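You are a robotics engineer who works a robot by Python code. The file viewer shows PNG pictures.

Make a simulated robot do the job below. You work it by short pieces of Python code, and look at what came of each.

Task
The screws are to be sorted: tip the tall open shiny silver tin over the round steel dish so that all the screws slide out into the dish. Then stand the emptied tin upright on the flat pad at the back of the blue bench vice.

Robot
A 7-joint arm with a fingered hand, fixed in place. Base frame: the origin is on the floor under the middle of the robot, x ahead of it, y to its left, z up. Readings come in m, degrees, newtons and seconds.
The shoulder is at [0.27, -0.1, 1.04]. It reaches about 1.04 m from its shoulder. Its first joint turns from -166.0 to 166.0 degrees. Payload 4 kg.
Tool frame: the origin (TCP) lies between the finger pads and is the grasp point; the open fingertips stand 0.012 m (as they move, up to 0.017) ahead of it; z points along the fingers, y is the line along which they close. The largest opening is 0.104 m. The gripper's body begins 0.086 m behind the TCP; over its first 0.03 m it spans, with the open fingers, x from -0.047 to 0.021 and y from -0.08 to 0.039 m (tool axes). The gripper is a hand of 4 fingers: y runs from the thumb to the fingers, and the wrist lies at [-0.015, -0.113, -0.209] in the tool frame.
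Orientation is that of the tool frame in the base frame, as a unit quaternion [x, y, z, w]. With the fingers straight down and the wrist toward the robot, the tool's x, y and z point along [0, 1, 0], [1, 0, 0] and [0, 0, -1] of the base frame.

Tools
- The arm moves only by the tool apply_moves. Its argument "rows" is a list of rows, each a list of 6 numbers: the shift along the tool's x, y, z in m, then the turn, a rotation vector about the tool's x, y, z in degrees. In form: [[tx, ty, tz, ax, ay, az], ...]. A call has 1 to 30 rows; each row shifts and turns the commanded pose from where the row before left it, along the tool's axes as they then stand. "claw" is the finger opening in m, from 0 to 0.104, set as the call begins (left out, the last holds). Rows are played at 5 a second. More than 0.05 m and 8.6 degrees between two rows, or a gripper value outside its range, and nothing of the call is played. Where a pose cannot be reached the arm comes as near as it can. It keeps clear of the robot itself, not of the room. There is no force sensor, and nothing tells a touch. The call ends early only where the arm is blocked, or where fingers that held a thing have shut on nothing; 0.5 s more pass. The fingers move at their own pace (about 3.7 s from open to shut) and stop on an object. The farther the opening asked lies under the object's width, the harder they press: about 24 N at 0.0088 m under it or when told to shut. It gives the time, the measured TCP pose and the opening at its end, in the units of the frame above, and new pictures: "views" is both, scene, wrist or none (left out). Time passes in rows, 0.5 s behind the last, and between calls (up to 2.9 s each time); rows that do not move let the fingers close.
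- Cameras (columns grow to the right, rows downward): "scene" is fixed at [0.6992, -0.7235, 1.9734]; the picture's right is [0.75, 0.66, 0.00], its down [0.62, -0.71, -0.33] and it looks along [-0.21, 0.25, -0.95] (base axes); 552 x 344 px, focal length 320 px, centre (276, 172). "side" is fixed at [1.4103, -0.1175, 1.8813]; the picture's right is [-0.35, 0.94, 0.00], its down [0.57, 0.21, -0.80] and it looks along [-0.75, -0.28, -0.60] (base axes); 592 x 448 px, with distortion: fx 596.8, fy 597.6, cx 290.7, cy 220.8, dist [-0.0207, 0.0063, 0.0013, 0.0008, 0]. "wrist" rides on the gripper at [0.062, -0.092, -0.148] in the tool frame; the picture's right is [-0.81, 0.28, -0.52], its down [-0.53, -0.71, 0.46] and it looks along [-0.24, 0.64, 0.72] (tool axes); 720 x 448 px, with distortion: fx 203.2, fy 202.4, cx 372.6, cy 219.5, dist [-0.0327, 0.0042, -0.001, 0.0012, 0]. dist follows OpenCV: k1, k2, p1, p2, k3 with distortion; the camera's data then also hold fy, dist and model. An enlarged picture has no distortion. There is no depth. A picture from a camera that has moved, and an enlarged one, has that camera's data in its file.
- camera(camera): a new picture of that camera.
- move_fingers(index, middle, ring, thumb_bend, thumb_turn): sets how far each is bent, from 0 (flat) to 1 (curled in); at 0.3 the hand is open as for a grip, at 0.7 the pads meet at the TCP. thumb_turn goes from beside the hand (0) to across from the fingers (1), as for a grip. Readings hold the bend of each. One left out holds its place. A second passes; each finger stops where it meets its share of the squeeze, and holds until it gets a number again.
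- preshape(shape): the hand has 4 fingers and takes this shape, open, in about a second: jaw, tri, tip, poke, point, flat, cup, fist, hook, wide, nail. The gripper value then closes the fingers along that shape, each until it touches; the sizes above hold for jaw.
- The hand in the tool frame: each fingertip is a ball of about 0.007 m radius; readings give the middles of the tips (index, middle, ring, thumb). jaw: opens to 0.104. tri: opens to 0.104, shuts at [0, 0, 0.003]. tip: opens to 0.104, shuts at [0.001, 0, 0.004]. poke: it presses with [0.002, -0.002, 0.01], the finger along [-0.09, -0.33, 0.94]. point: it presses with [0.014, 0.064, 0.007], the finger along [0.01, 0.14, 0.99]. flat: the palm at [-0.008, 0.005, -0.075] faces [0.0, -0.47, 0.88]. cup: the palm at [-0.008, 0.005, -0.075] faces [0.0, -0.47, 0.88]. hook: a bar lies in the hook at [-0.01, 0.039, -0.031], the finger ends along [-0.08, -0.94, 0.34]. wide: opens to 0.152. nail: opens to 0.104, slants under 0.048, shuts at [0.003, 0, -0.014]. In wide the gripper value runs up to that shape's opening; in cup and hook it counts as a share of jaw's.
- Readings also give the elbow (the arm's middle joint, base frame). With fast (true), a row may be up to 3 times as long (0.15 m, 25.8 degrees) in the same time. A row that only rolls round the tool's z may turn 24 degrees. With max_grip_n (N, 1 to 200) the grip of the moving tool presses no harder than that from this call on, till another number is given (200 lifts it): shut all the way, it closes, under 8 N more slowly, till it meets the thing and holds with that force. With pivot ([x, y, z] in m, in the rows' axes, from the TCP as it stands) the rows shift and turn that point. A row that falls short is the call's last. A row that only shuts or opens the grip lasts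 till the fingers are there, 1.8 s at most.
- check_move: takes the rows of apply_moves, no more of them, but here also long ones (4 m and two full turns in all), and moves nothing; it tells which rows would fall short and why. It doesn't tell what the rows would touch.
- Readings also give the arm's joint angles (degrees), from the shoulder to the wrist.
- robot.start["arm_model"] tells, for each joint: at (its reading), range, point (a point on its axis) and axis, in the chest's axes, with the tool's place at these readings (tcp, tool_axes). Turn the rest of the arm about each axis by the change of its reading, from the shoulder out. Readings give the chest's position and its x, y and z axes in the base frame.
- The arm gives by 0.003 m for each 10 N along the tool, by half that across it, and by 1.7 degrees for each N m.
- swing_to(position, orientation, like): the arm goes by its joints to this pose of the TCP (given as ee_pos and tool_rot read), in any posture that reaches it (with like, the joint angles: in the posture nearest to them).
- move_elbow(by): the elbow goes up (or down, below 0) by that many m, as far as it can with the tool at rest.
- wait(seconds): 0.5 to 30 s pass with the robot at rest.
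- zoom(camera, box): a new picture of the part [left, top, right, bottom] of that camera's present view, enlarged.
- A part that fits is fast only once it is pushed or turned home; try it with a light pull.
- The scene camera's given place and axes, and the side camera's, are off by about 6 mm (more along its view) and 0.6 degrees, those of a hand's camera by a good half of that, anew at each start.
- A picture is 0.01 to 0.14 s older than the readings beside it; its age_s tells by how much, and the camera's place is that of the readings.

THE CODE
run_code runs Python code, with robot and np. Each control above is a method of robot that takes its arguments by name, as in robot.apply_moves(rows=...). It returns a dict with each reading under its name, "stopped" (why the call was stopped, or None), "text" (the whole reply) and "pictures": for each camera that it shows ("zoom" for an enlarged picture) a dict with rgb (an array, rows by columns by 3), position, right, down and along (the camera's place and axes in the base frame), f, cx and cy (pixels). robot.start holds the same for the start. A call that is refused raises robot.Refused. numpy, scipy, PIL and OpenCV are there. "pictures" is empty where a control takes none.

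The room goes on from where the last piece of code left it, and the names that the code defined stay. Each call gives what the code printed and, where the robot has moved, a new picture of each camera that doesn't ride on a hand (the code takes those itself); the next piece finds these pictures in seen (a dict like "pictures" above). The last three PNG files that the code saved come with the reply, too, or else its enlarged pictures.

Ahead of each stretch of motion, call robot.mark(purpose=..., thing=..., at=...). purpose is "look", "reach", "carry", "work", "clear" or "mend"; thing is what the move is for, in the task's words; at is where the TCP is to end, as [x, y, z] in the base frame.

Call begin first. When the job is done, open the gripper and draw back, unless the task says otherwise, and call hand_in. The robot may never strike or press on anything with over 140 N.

Request:
begin()

```text
The code runs in /workdir/runs/start0.
t: 0.0
ee_pos: [0.4133, -0.0976, 1.2348]
tool_rot: [0.707, 0.707, 0.0, 0.0]
width: 0.1035
shape: jaw
bend: [0.3, 0.3, 0.3, 0.3, 0.97]
fingertips: [[0.0069, 0.0578, 0.0029], [-0.0108, 0.0593, 0.0039], [-0.0275, 0.0593, 0.0012], [0.0003, -0.0584, 0.0022]]
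joint angles: [5.9, -55.3, -1.5, 131.4, 3.3, 67.1, -7.4]
elbow: [-0.0535, -0.0698, 1.313]
chest position: [0.2706, -0.0014, 1.0386]
chest axes: [[1.0, 0.0002, -0.001], [-0.0002, 1.0, 0.0007], [0.001, -0.0007, 1.0]]
at 0 s; pictures: scene, side
```

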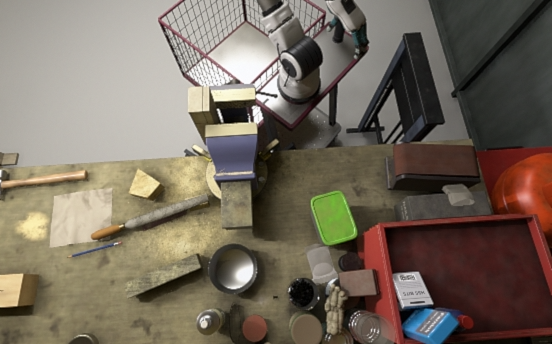

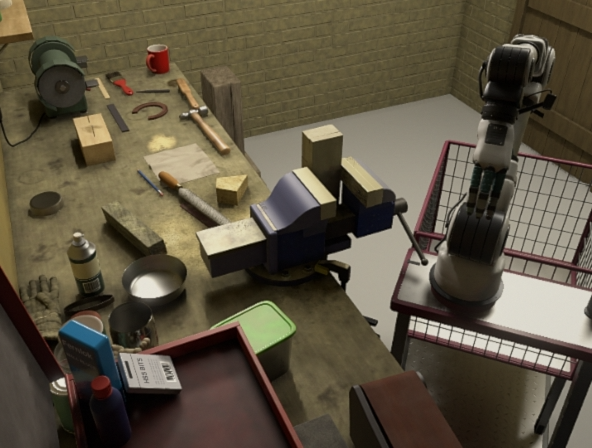

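```python
from PIL import Image
import cv2
print(robot.start.keys())
print(robot.start['arm_model'])
for k,v in robot.start['pictures'].items():
    print(k,{a:b for a,b in v.items() if a!='rgb'})
def save(p,name,s=1):
    im=Image.fromarray(p['rgb'])
    if s!=1: im=im.resize((im.width*s,im.height*s),Image.LANCZOS)
    im.save(name)
z1=robot.zoom(camera='scene',box=[190,200,400,344])['pictures']['zoom']
z2=robot.zoom(camera='side',box=[30,210,230,400])['pictures']['zoom']
w=robot.camera(camera='wrist')['pictures']['wrist']
for z in (z1,z2,w): print({a:b for a,b in z.items() if a!='rgb'},z['rgb'].shape)
save(z1,'a.png');save(z2,'b.png');save(w,'c.png',2)
```

```text
dict_keys(['stopped', 'text', 't', 'ee_pos', 'tool_rot', 'width', 'shape', 'bend', 'fingertips', 'joint angles', 'elbow', 'chest position', 'chest axes', 'pictures', 'arm_model'])
{'at': [5.86, -55.25, -1.47, 131.4, 3.32, 67.07, -7.38], 'range': [[-164.0, 164.0], [-84.0, 118.0], [-147.0, 147.0], [2.0, 147.0], [-164.0, 164.0], [-115.0, 115.0], [-172.0, 172.0]], 'point': [[-0.0009, -0.0993, -0.143], [-0.001, -0.0992, 0.001], [-0.105, -0.0885, 0.0734], [-0.3252, -0.0668, 0.2753], [-0.219, -0.0807, 0.343], [0.0274, -0.1109, 0.4044], [0.0696, -0.1109, 0.3486]], 'axis': [[0.001, -0.0007, -1.0], [0.102, 0.9948, -0.0006], [-0.8179, 0.0842, 0.5691], [0.1165, 0.993, 0.0204], [0.9635, -0.118, 0.2402], [0.1023, 0.9918, 0.0767], [0.6032, -0.0006, -0.7976]], 'slides': [False, False, False, False, False, False, False], 'tcp': [0.1412, -0.096, 0.1954], 'tool_axes': [[-0.0001, 1.0, -0.0008], [1.0, 0.0001, 0.0017], [0.0017, -0.0008, -1.0]]}
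scene {'position': array([ 0.6992, -0.7235,  1.9734]), 'right': array([0.7534, 0.6576, 0.    ]), 'down': array([ 0.6216, -0.7121, -0.3264]), 'along': array([-0.2146,  0.2459, -0.9452]), 'f': 320.5, 'cx': 276.0, 'cy': 172.0, 'age_s': 0.079}
wrist {'position': array([ 0.3206, -0.0356,  1.3814]), 'right': array([ 0.2749, -0.8106,  0.5169]), 'down': array([-0.7125, -0.5328, -0.4565]), 'along': array([ 0.6456, -0.2429, -0.7241]), 'f': 203.2, 'cx': 372.6, 'cy': 219.5, 'fy': 202.4, 'dist': array([-0.0327,  0.0042, -0.001 ,  0.0012,  0.    ]), 'model': 'radial', 'age_s': 0.085}
side {'position': array([ 1.4103, -0.1175,  1.8813]), 'right': array([-0.3455,  0.9384,  0.    ]), 'down': array([ 0.5653,  0.2081, -0.7982]), 'along': array([-0.7491, -0.2758, -0.6024]), 'f': 596.8, 'cx': 290.7, 'cy': 220.8, 'fy': 597.6, 'dist': array([-0.0207,  0.0063,  0.0013,  0.0008,  0.    ]), 'model': 'radial', 'age_s': 0.098}
{'position': array([ 0.6992, -0.7235,  1.9734]), 'right': array([0.7534, 0.6576, 0.    ]), 'down': array([ 0.6216, -0.7121, -0.3264]), 'along': array([-0.2146,  0.2459, -0.9452]), 'f': 765.6, 'cx': 230.6, 'cy': -66.9, 'age_s': 0.079} (344, 552, 3)
{'position': array([ 1.4103, -0.1175,  1.8813]), 'right': array([-0.3455,  0.9384,  0.    ]), 'down': array([ 0.5653,  0.2081, -0.7982]), 'along': array([-0.7491, -0.2758, -0.6024]), 'f': 1409.9, 'cx': 677.4, 'cy': 25.8, 'age_s': 0.098} (450, 592, 3)
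{'position': array([ 0.3206, -0.0356,  1.3814]), 'right': array([ 0.2749, -0.8106,  0.5169]), 'down': array([-0.7125, -0.5328, -0.4565]), 'along': array([ 0.6456, -0.2429, -0.7241]), 'f': 203.2, 'cx': 372.6, 'cy': 219.5, 'fy': 202.4, 'dist': array([-0.0327,  0.0042, -0.001 ,  0.0012,  0.    ]), 'model': 'radial', 'age_s': 0.085} (448, 720, 3)
at 0 s; pictures: a.png, b.png, c.png
```

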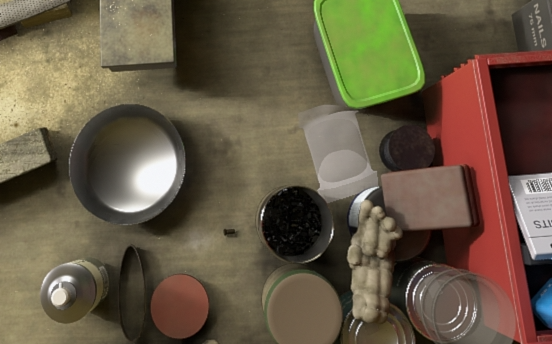

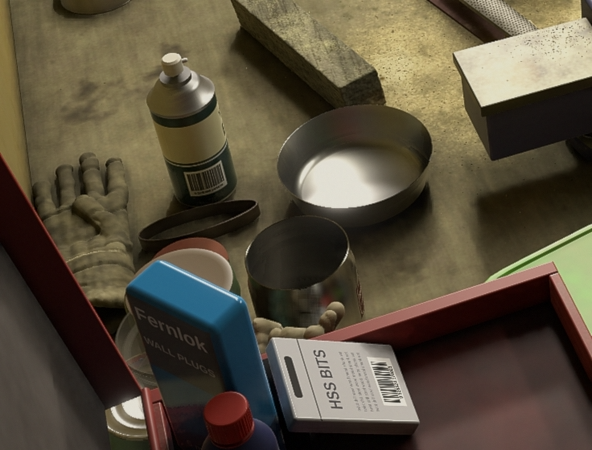

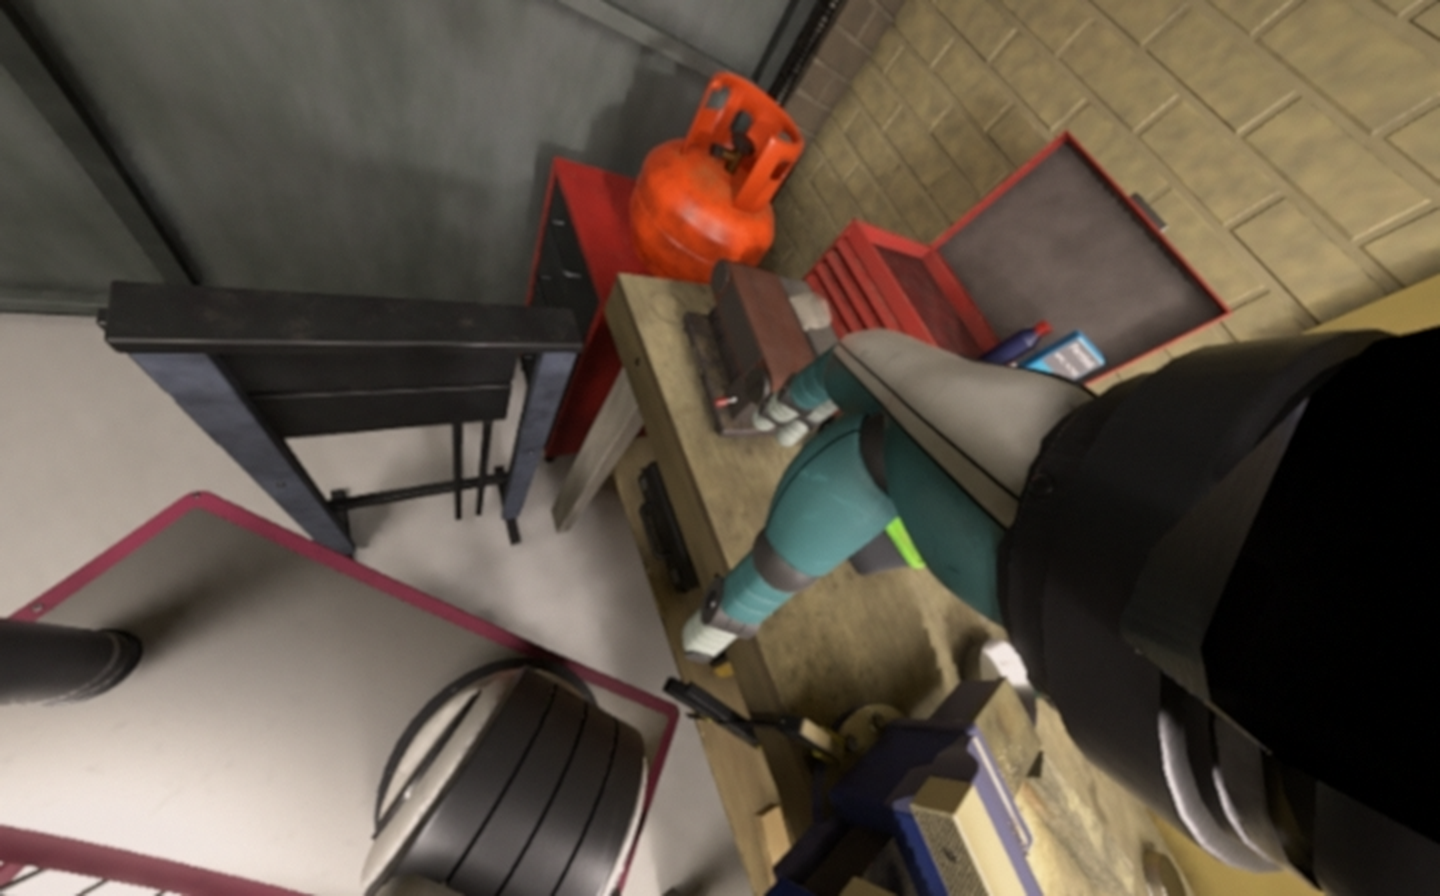

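```python
def zoom(cam,box,name=None,s=2):
    z=robot.zoom(camera=cam,box=box)['pictures']['zoom']
    if name: save(z,name,s)
    return z
z1=zoom('scene',[265,235,385,344],'a.png')
z2=zoom('side',[85,285,185,360],'b.png')
z3=zoom('scene',[272,272,340,315],'c.png')
for z in (z1,z2,z3): print({a:b for a,b in z.items() if a in('f','cx','cy')},z['rgb'].shape)
```

```text
{'f': 1011.5, 'cx': 121.4, 'cy': -198.8} (344, 552, 3)
{'f': 3508.9, 'cx': 1214.1, 'cy': -373.2} (450, 592, 3)
{'f': 2564.0, 'cx': 36.0, 'cy': -800.0} (344, 552, 3)
at 0 s; pictures: a.png, b.png, c.png
```

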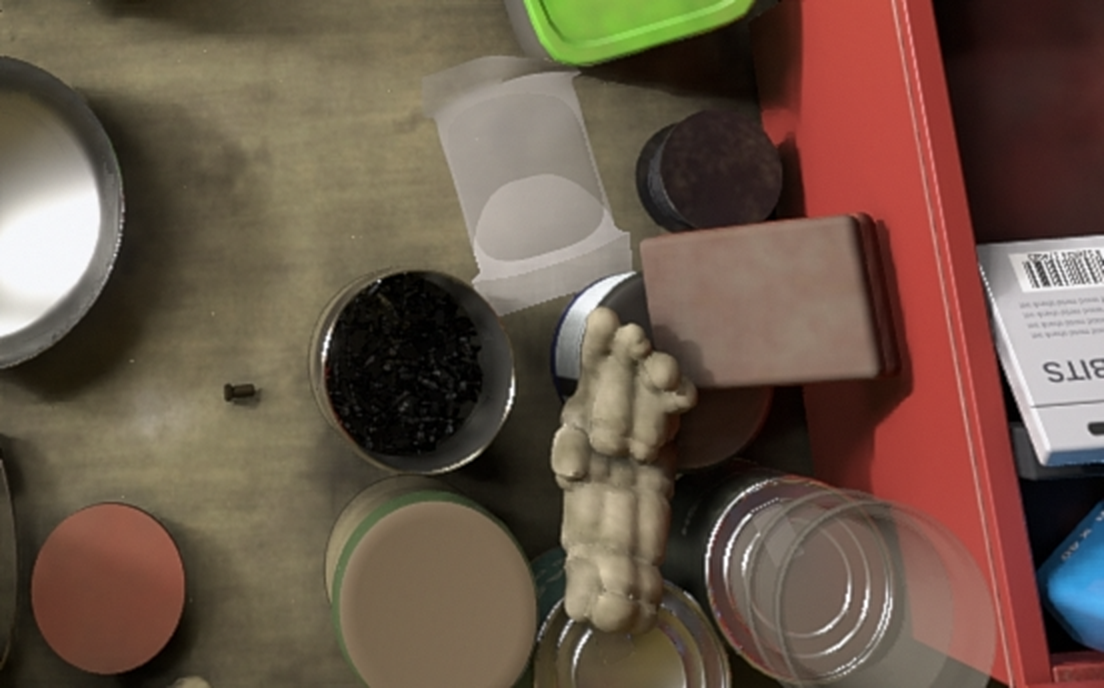

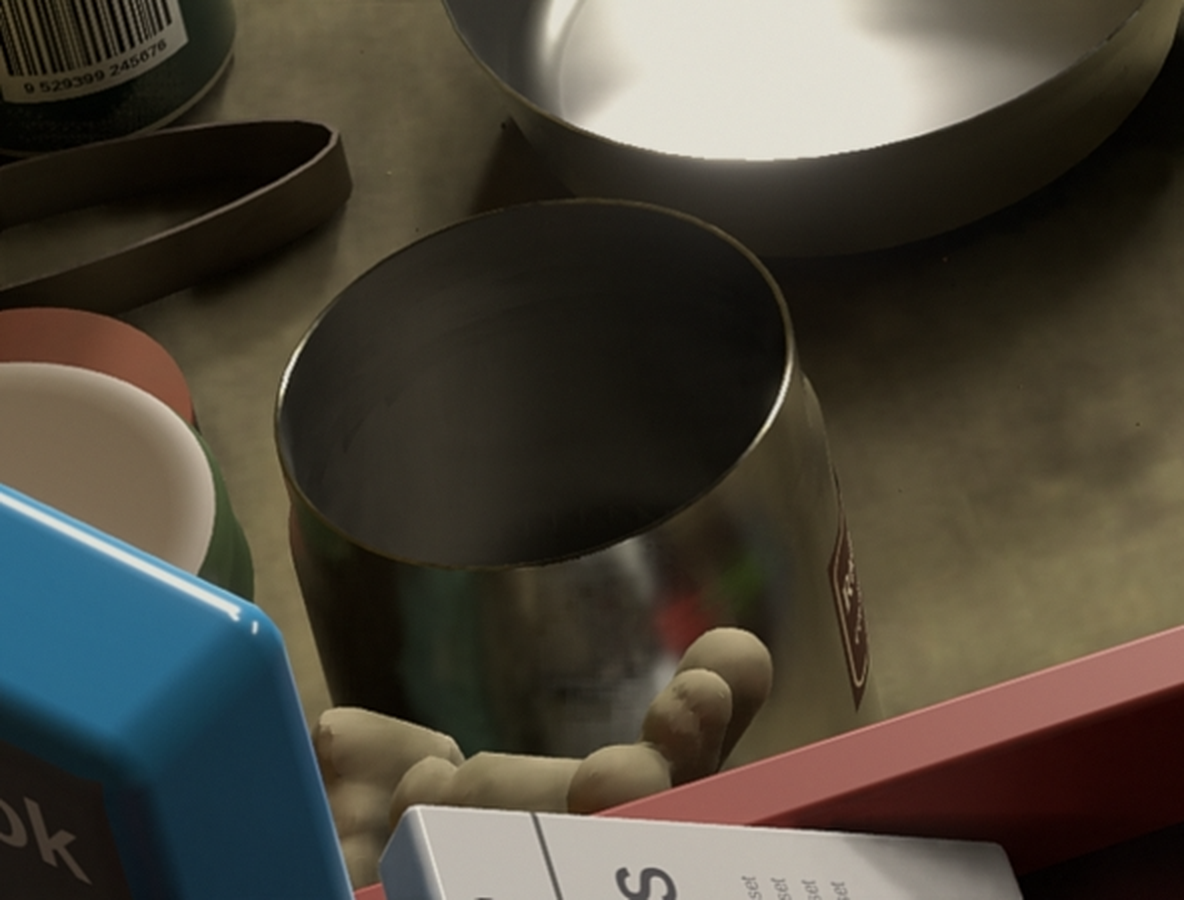

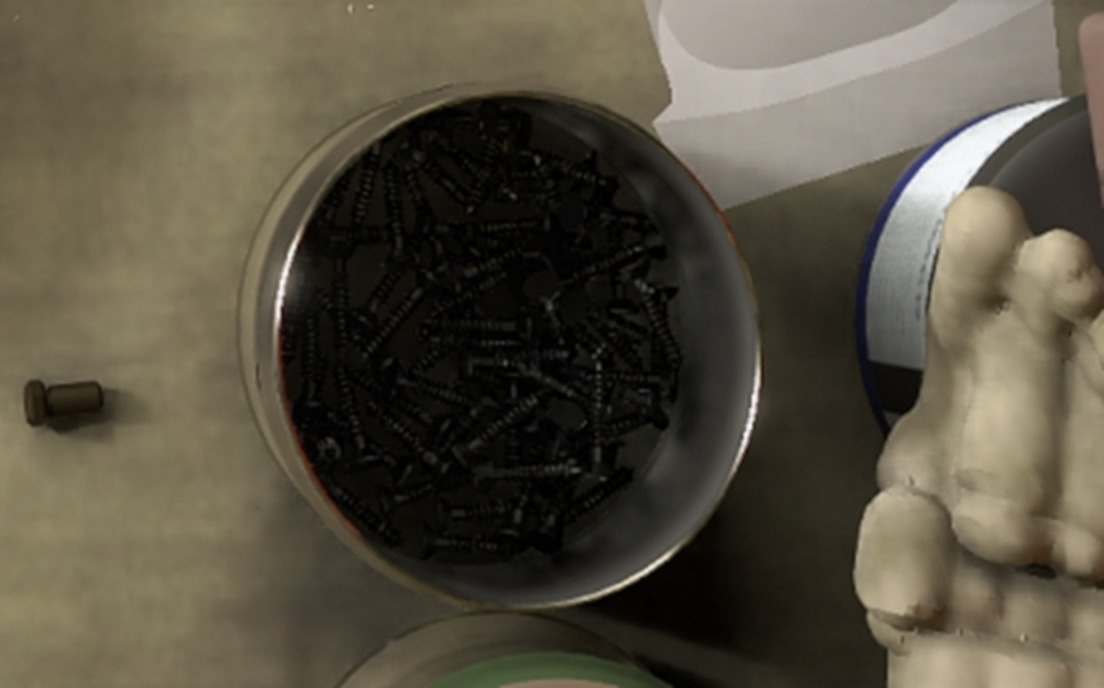

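```python
from scipy.optimize import least_squares
from scipy.spatial.transform import Rotation as Rot
def ray(p,u,v,s=1):
    u=u/s;v=v/s
    if 'dist' in p:
        K=np.array([[p['f'],0,p['cx']],[0,p['fy'],p['cy']],[0,0,1]])
        x,y=cv2.undistortPoints(np.array([[[u,v]]],float),K,np.array(p['dist']))[0,0]
    else: x,y=(u-p['cx'])/p['f'],(v-p['cy'])/p['f']
    d=p['right']*x+p['down']*y+p['along']
    return np.array(p['position']),d/np.linalg.norm(d)
def atz(p,u,v,z,s=1):
    o,d=ray(p,u,v,s); return o+d*(z-o[2])/d[2]
def tri(*rs):
    A=np.zeros((3,3));b=np.zeros(3)
    for o,d in rs:
        M=np.eye(3)-np.outer(d,d);A+=M;b+=M@o
    x=np.linalg.solve(A,b)
    return x,[round(float(np.linalg.norm(np.cross(x-o,d))),4) for o,d in rs]
def proj(p,X,s=1):
    X=np.atleast_2d(X)-p['position']
    c=np.stack([X@p['right'],X@p['down'],X@p['along']],1)
    if 'dist' in p:
        K=np.array([[p['f'],0,p['cx']],[0,p['fy'],p['cy']],[0,0,1]])
        return cv2.projectPoints(c,np.zeros(3),np.zeros(3),K,np.array(p['dist']))[0][:,0]*s
    return np.stack([c[:,0]/c[:,2]*p['f']+p['cx'],c[:,1]/c[:,2]*p['f']+p['cy']],1)*s
def fitcircle(obs,x0):
    def res(q):
        r=[]
        for p,pts,s in obs:
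            for u,v in pts:
                X=atz(p,u,v,q[2],s); r.append(np.hypot(X[0]-q[0],X[1]-q[1])-q[3])
        return r
    o=least_squares(res,x0); return o.x,np.abs(o.fun).max()
np.set_printoptions(precision=4,suppress=True,linewidth=160)
zs_tin,zd_tin,zs_clut=z3,z2,z1
print(fitcircle([(z3,[(279,330),(760,370),(510,90),(530,607),(300,240),(720,205),(660,568),(320,485),(400,122),(735,470)],2),
 (z2,[(277,420),(795,340),(590,199),(490,569),(310,330),(440,228),(720,232),(750,450),(640,534),(330,531)],2)],[0.8,-0.7,1,0.05]))
z1=zoom('scene',[195,235,275,300],'a.png')
z2=zoom('side',[105,240,205,315],'b.png')
zs_dish,zd_dish=z1,z2
z3=zoom('side',[180,190,300,290],'c.png');zd_pad=z3
```

```text
(array([ 0.7705, -0.6875,  1.0485,  0.0414]), np.float64(0.008440459101250054))
at 0 s; pictures: a.png, b.png, c.png
```

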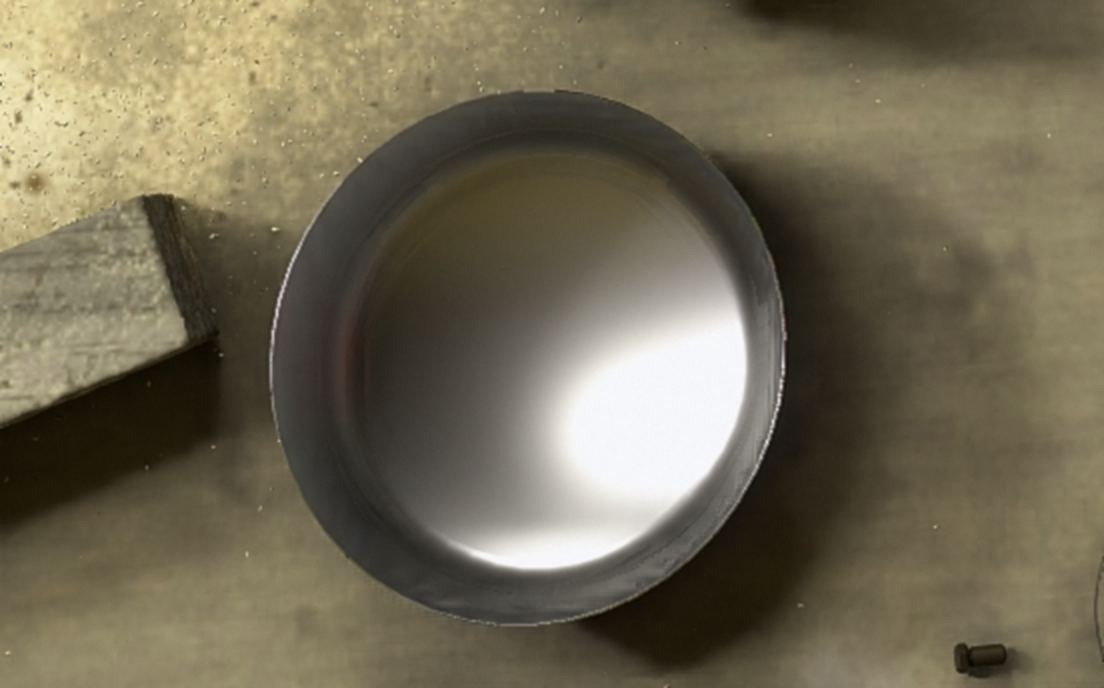

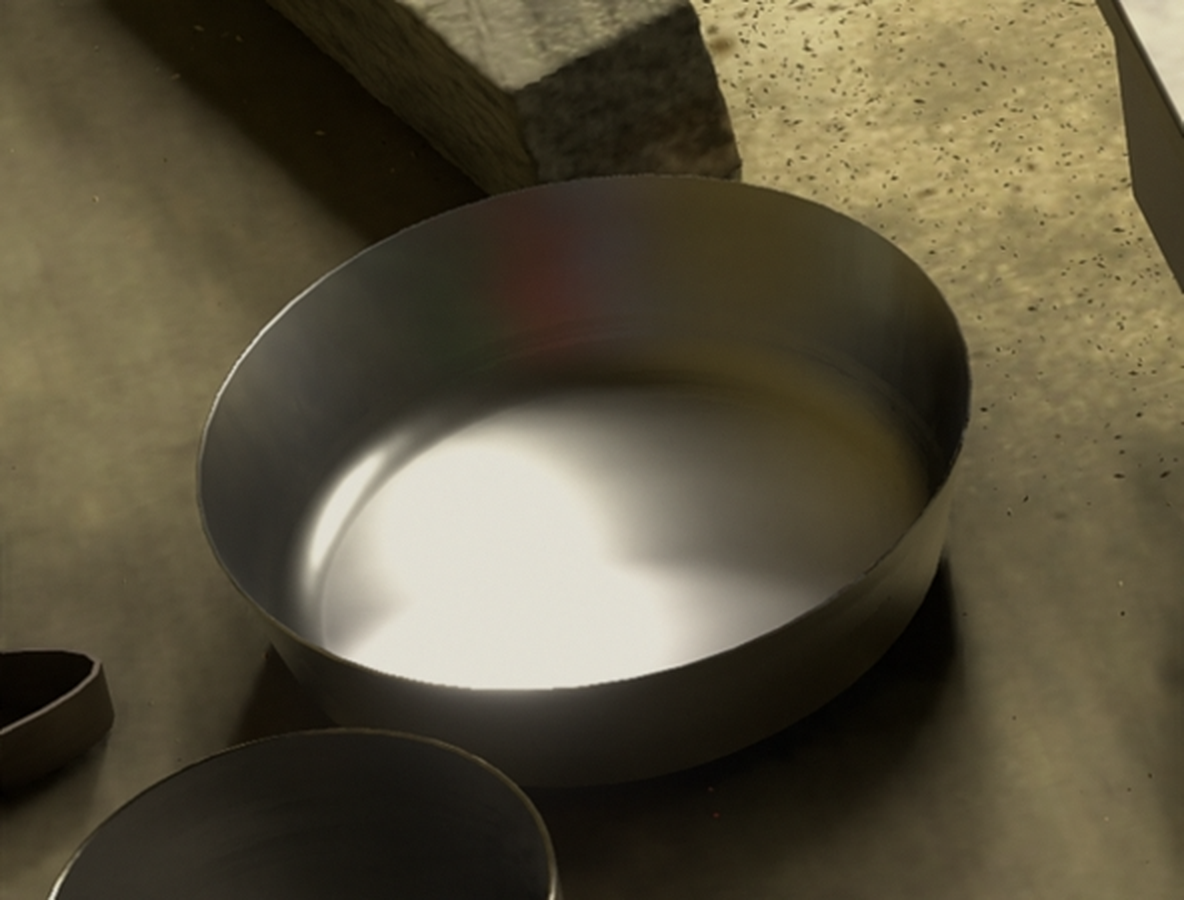

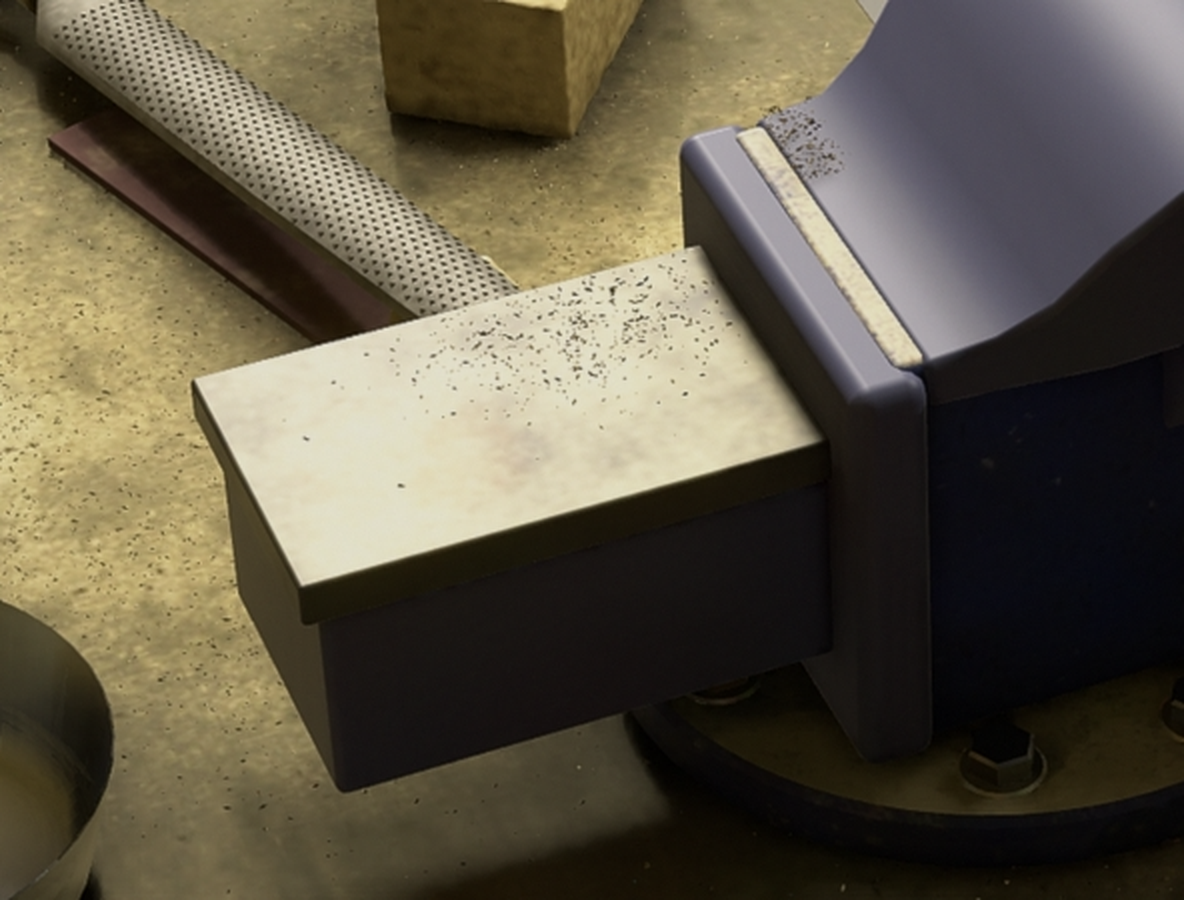

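```python
dish_obs=[(zs_dish,[(270,370),(786,345),(540,91),(525,625),(330,200),(720,175),(720,535),(340,550),(420,122),(640,597)],2),
 (zd_dish,[(198,470),(971,385),(650,175),(520,691),(280,315),(420,222),(860,222),(870,571),(700,661),(310,643),(220,562),(940,490)],2)]
print(fitcircle(dish_obs,[0.6,-0.7,1,0.07]))
zs_pad=zoom('scene',[195,165,280,235],'a.png')
zs_hand=zoom('scene',[315,0,385,65],'b.png')
zd_hand=zoom('side',[440,140,540,225],'c.png')
R0=Rot.from_quat(robot.start['tool_rot']);P0=np.array(robot.start['ee_pos'])
tips=R0.apply(robot.start['fingertips'])+P0
print(proj(zs_hand,tips,2),proj(zd_hand,tips,2))
```

```text
(array([ 0.568 , -0.7699,  0.956 ,  0.0742]), np.float64(0.010356091022946712))
[[684.0545 507.8158]
 [648.3006 554.5426]
 [613.2194 586.8574]
 [325.8461 292.1788]] [[508.7604 816.1901]
 [401.7137 804.5834]
 [306.2003 772.2876]
 [538.3384 456.5435]]
at 0 s; pictures: a.png, b.png, c.png
```

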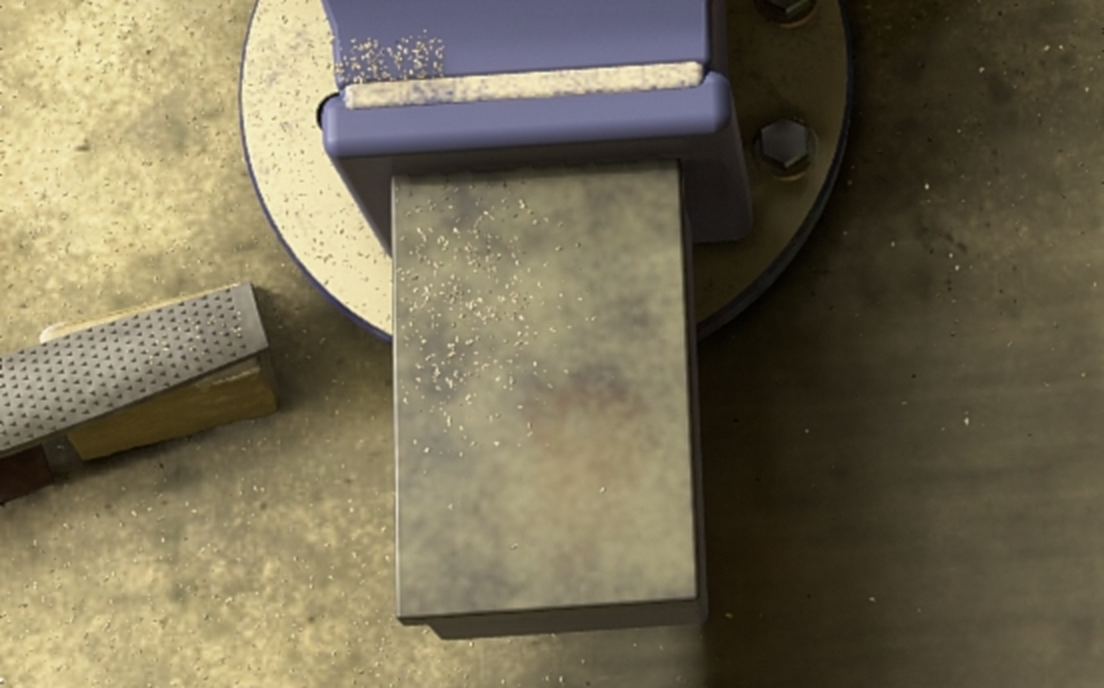

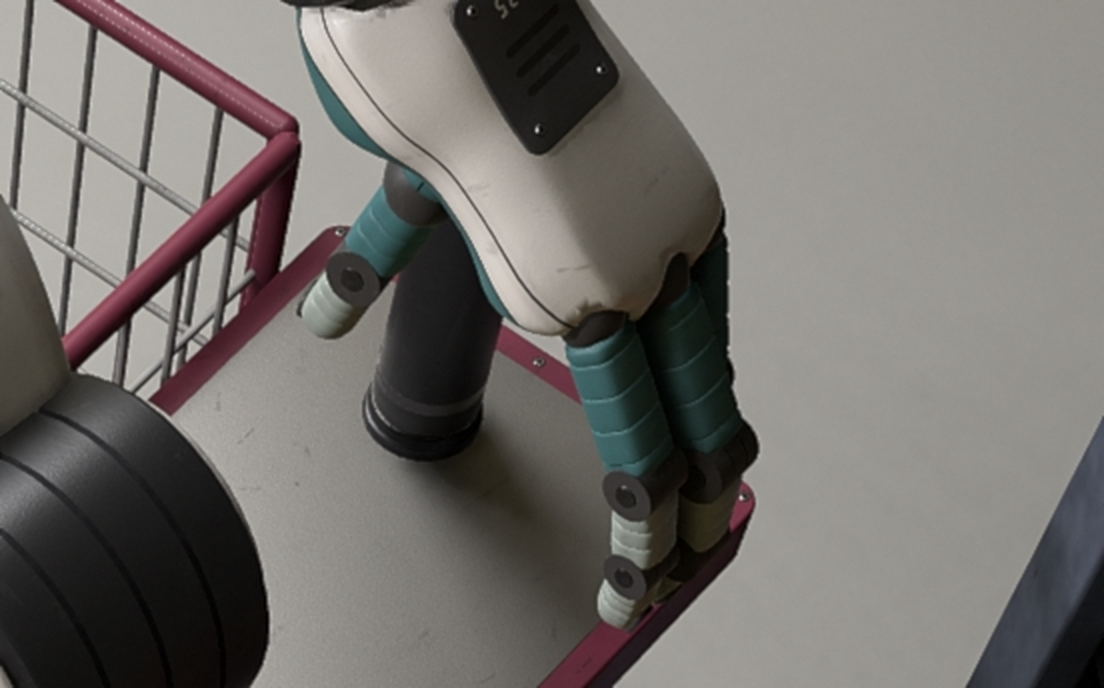

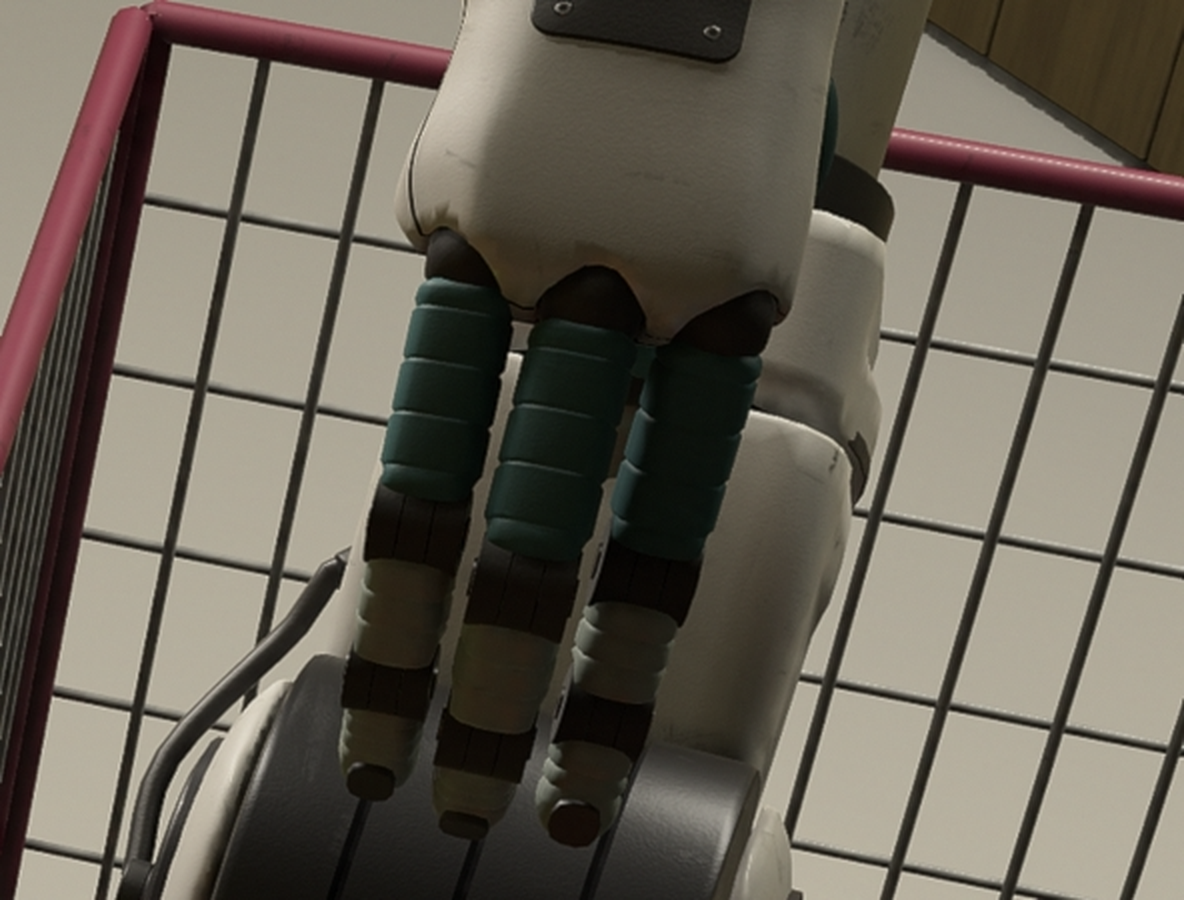

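```python
def corr(p,c):
    q=dict(p);Rr=Rot.from_rotvec(c[3:6])
    q['position']=np.array(p['position'])+c[:3]
    for k in('right','down','along'): q[k]=Rr.apply(p[k])
    return q
tin_obs=[(zs_tin,[(279,330),(760,370),(510,90),(530,607),(300,240),(720,205),(660,568),(320,485),(400,122),(735,470)],2),
 (zd_tin,[(277,420),(795,340),(590,199),(490,569),(310,330),(440,228),(720,232),(750,450),(640,534),(330,531)],2)]
pairs=[(zs_pad,(392,176),zd_pad,(699,247)),(zs_pad,(679,161),zd_pad,(826,440)),(zs_pad,(697,597),zd_pad,(302,587)),(zs_pad,(398,617),zd_pad,(193,380)),
(zs_pad,(603,490),zd_pad,(401,485)),(zs_pad,(514,547),zd_pad,(306,438)),
(zs_pad,(346,97),zd_pad,(749,131)),(zs_pad,(702,73),zd_pad,(908,364)),(zs_pad,(783,143),zd_pad,(1001,742)),
(zs_hand,(539,130),zd_hand,(562,8)),(zs_hand,(601,70),zd_hand,(712,31))]
known=[(0,zs_hand,tips[2],(622,604)),(0,zs_hand,tips[3],(326,314)),(1,zd_hand,tips[0],(579,793)),(1,zd_hand,tips[1],(472,787)),(1,zd_hand,tips[2],(378,752))]
def res(x):
    c=[x[:6],x[6:12]];r=[]
    for cc in c: r+=list(cc[:3]/0.005)+list(cc[3:]/np.radians(0.45))
    Xs=[]
    for a,ua,b,ub in pairs:
        X,e=tri(ray(corr(a,c[0]),*ua,2),ray(corr(b,c[1]),*ub,2));Xs.append(X)
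        r+=list((proj(corr(a,c[0]),X,2)[0]-ua)/2.)+list((proj(corr(b,c[1]),X,2)[0]-ub)/2.)
    z=np.array([X[2] for X in Xs[:6]]);r+=list((z-z.mean())/0.001)
    for i,p,X,u in known: r+=list((proj(corr(p,c[i]),X,2)[0]-u)/10.)
    for obs,q in((tin_obs,x[12:16]),(dish_obs,x[16:20])):
        for i,(p,pts,s) in enumerate(obs):
            for u,v in pts:
                X=atz(corr(p,c[i]),u,v,q[2],s); r.append((np.hypot(X[0]-q[0],X[1]-q[1])-q[3])/0.0006)
    res.Xs=np.array(Xs)
    return np.array(r)
o=least_squares(res,np.r_[np.zeros(12),0.77,-0.69,1.05,0.04,0.57,-0.77,0.96,0.074],x_scale=0.01)
res(o.x);cov=np.linalg.inv(o.jac.T@o.jac)
print(o.cost,o.x,np.sqrt(np.diag(cov)));print(res.Xs)
CS,CD=o.x[:6],o.x[6:12]
zs_all=zoom('scene',[150,60,480,270],'a.png')
zd_all=zoom('side',[0,200,330,448],'b.png')
zd_cl=zoom('side',[30,290,150,448],'c.png')
```

```text
10.921654282685573 [-0.0013 -0.0038 -0.0006  0.0052  0.0042 -0.0031 -0.001  -0.0012 -0.0014 -0.0019 -0.0044  0.0086  0.7701 -0.6937  1.0409  0.0412  0.5664 -0.7773  0.947
  0.0745] [0.0039 0.0035 0.0031 0.0036 0.0044 0.0038 0.0037 0.0036 0.0032 0.0028 0.0026 0.0038 0.003  0.0027 0.0028 0.0002 0.0036 0.0028 0.0033 0.0003]
[[ 0.3732 -0.6127  1.021 ]
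 [ 0.4385 -0.5493  1.0222]
 [ 0.5359 -0.6478  1.0219]
 [ 0.472  -0.7115  1.0216]
 [ 0.4922 -0.6424  1.022 ]
 [ 0.4838 -0.6731  1.0223]
 [ 0.3529 -0.6063  1.0466]
 [ 0.4318 -0.5286  1.0477]
 [ 0.4365 -0.5036  0.9319]
 [ 0.414  -0.122   1.3497]
 [ 0.4142 -0.0977  1.3502]]
at 0 s; pictures: a.png, b.png, c.png
```

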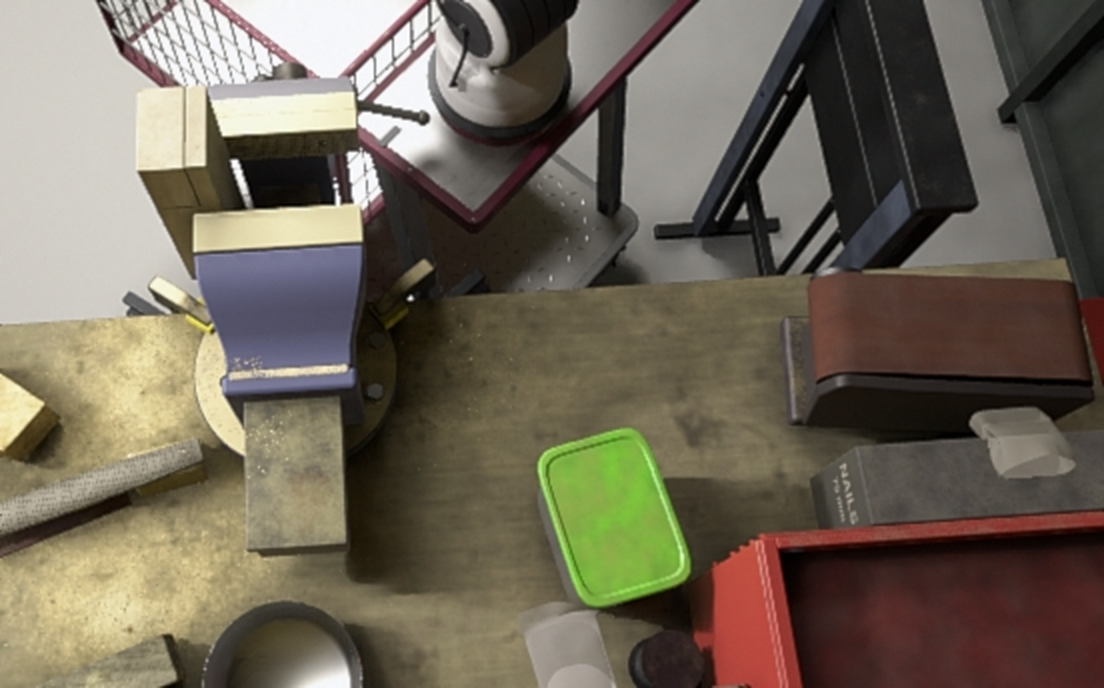

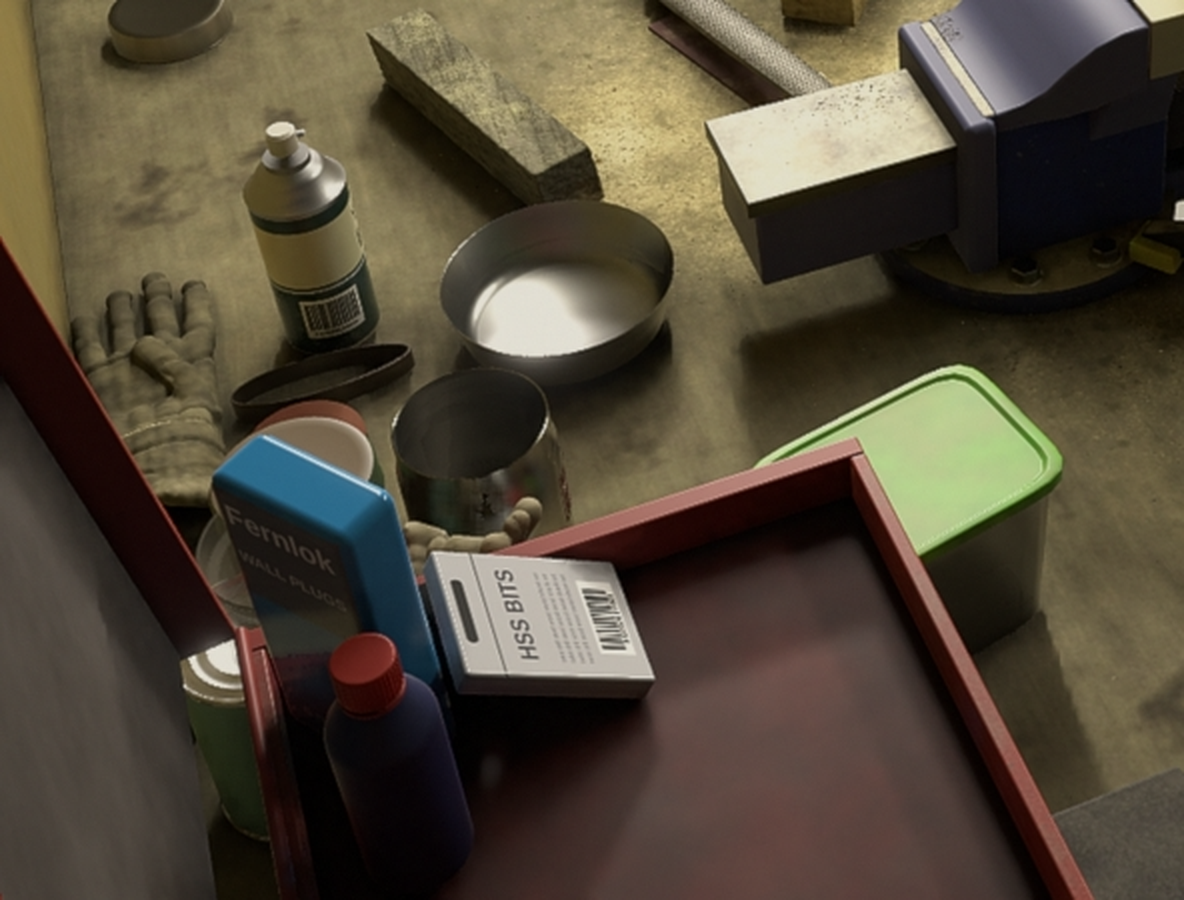

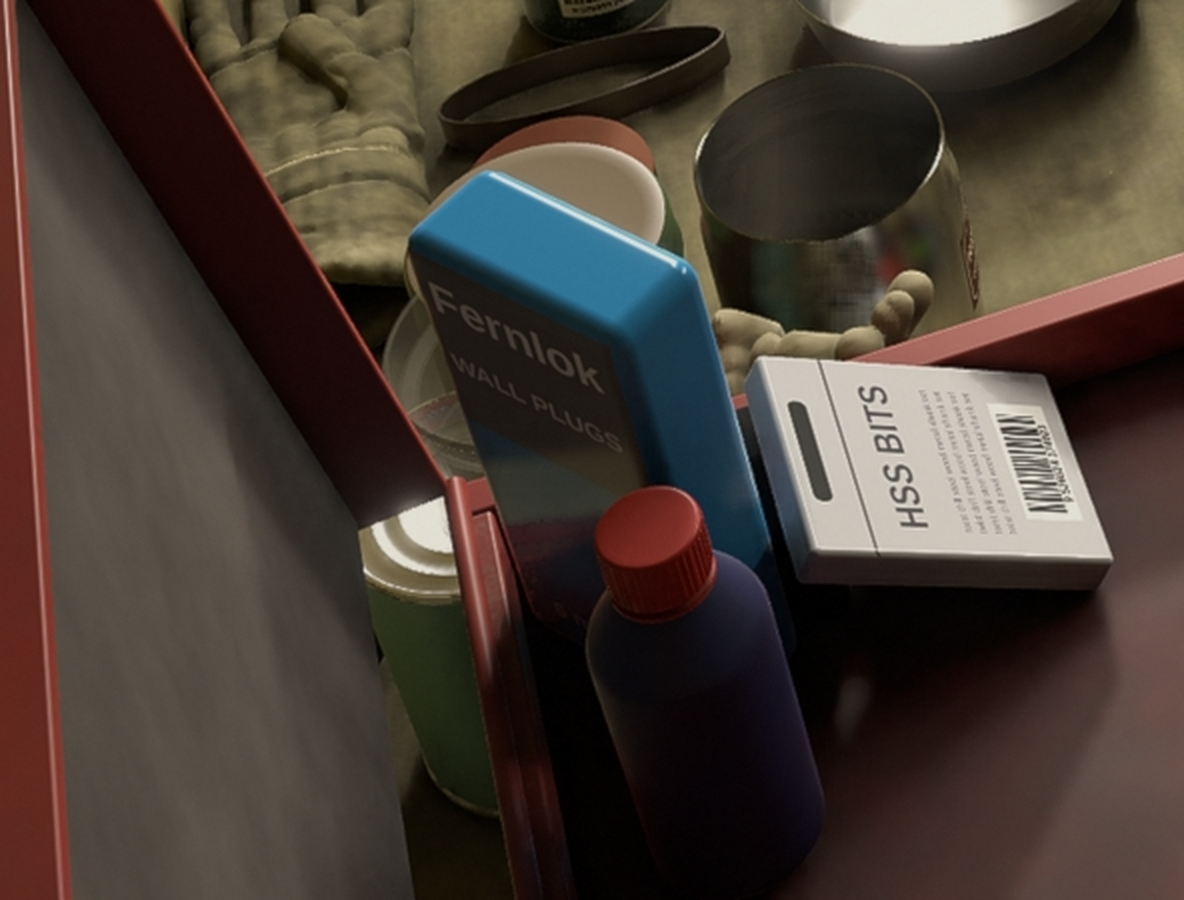

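```python
def T(a,ua,b,ub,s=2): return tri(ray(corr(a,CS),*ua,s),ray(corr(b,CD),*ub,s))
U=np.array([0.711,0.703,0]);U/=np.linalg.norm(U);V=np.array([U[1],-U[0],0]);Z=np.array([0,0,1.])
TIN=np.array([0.7701,-0.6937,0])
def uv(X): X=np.array(X);return np.array([(X-TIN)@U,(X-TIN)@V,X[2]])
def xyz(u,v,z): return TIN+u*U+v*V+z*Z
for n,a in dict(
 woodbot=(zs_dish,(219,333),zd_all,(604,196)),
 woodtop1=(zs_dish,(142,196),zd_dish,(690,3)),
 woodbot2=(zs_dish,(176,196),zd_dish,(742,170)),
 woodtop2=(zs_dish,(190,342),zd_dish,(513,92)),
 dust=(zs_dish,(1049,134),zd_dish,(1121,583)),
 dust2=(zs_dish,(946,248),zd_dish,(1014,718)),
 green1=(zs_all,(541,458),zd_all,(962,366)),
 green2=(zs_all,(638,431),zd_all,(1061,465)),
 chest=(zs_all,(762,535),zd_all,(857,439)),
 glove=(zs_tin,(985,215),zd_tin,(727,665)),
 glove2=(zs_tin,(1055,265),zd_tin,(692,705)),
 glovethumb=(zs_tin,(905,495),zd_tin,(440,745)),
 jar=(zs_clut,(438,600),zd_cl,(545,215)),
 reddisc=(zs_clut,(108,588),zd_cl,(560,180)),
 ).items():
    X,e=T(*a);print(n,X,uv(X),e)
S0=robot.start['pictures']['scene'];D0=robot.start['pictures']['side']
for n,a in dict(spray=(S0,(203.5,324),D0,(78,235.5)),jaw=(S0,(257,122.5),D0,(335,203)),jaw2=(S0,(257.5,133.5),D0,(322,206)),block=(S0,(209,86),D0,(343,135)),block2=(S0,(209,111),D0,(313,144)),fjaw=(S0,(255,88),D0,(383,190))).items():
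    X,e=T(*a,s=1);print(n,X,uv(X),e)
print('shoulder',uv([0.27,-0.1,1.04]),'dish',uv(o.x[16:19]),'pad',[uv(X) for X in res.Xs[:4]])
z=zoom('scene',[296,238,346,292],'a.png');zs_bag=z
z=zoom('wrist',[330,130,560,400],'b.png');zw0=z
z=zoom('side',[230,100,470,320],'c.png');zd_vice=z
```

```text
woodbot [ 0.4782 -0.8194  0.9255] [-0.2959 -0.1159  0.9255] [0.0194, 0.0194]
woodtop1 [ 0.4519 -0.8197  0.954 ] [-0.3148 -0.1341  0.954 ] [0.0006, 0.0006]
woodbot2 [ 0.4479 -0.817   0.9056] [-0.3158 -0.1389  0.9056] [0.0003, 0.0003]
woodtop2 [ 0.4915 -0.8387  0.9548] [-0.3001 -0.0928  0.9548] [0.0001, 0.0001]
dust [ 0.6365 -0.6286  1.0117] [-0.0493 -0.1402  1.0117] [0.0112, 0.0112]
dust2 [ 0.6295 -0.6646  0.9582] [-0.0795 -0.1196  0.9582] [0.0152, 0.0152]
green1 [ 0.6193 -0.47    1.0208] [ 0.0501 -0.2651  1.0208] [0.0001, 0.0001]
green2 [ 0.672  -0.3906  1.0231] [ 0.1433 -0.2845  1.0231] [0.0001, 0.0001]
chest [ 0.8009 -0.4421  1.1535] [ 0.1989 -0.1573  1.1535] [0.0015, 0.0015]
glove [ 0.8166 -0.6268  1.0481] [ 0.0801 -0.0149  1.0481] [0.0008, 0.0008]
glove2 [ 0.8292 -0.6253  1.0527] [ 0.0902 -0.0071  1.0527] [0.0001, 0.0001]
glovethumb [ 0.8356 -0.6696  1.0327] [0.0636 0.0289 1.0327] [0.0007, 0.0007]
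jar [ 0.8316 -0.7579  1.0474] [-0.0014  0.0889  1.0474] [0.0, 0.0]
reddisc [ 0.7289 -0.8591  0.9234] [-0.1456  0.0887  0.9234] [0.0005, 0.0005]
spray [ 0.6189 -0.921   1.0635] [-0.2673  0.0553  1.0635] [0.0001, 0.0001]
jaw [ 0.3487 -0.4132  1.0984] [-0.1024 -0.4957  1.0984] [0.0026, 0.0026]
jaw2 [ 0.3733 -0.438   1.0988] [-0.1024 -0.4608  1.0988] [0.0003, 0.0003]
block [ 0.1992 -0.4459  1.1862] [-0.2318 -0.5776  1.1862] [0.0002, 0.0002]
block2 [ 0.2535 -0.5022  1.1799] [-0.2327 -0.4994  1.1799] [0.0003, 0.0003]
fjaw [ 0.2605 -0.3249  1.098 ] [-0.1031 -0.6206  1.098 ] [0.0017, 0.0017]
shoulder [ 0.0618 -0.7738  1.04  ] dish [-0.2037 -0.0838  0.947 ] pad [array([-0.2253, -0.3367,  1.021 ]), array([-0.1343, -0.3359,  1.0222]), array([-0.1342, -0.1973,  1.0219]), array([-0.2245, -0.197 ,  1.0216])]
at 0 s; pictures: a.png, b.png, c.png
```

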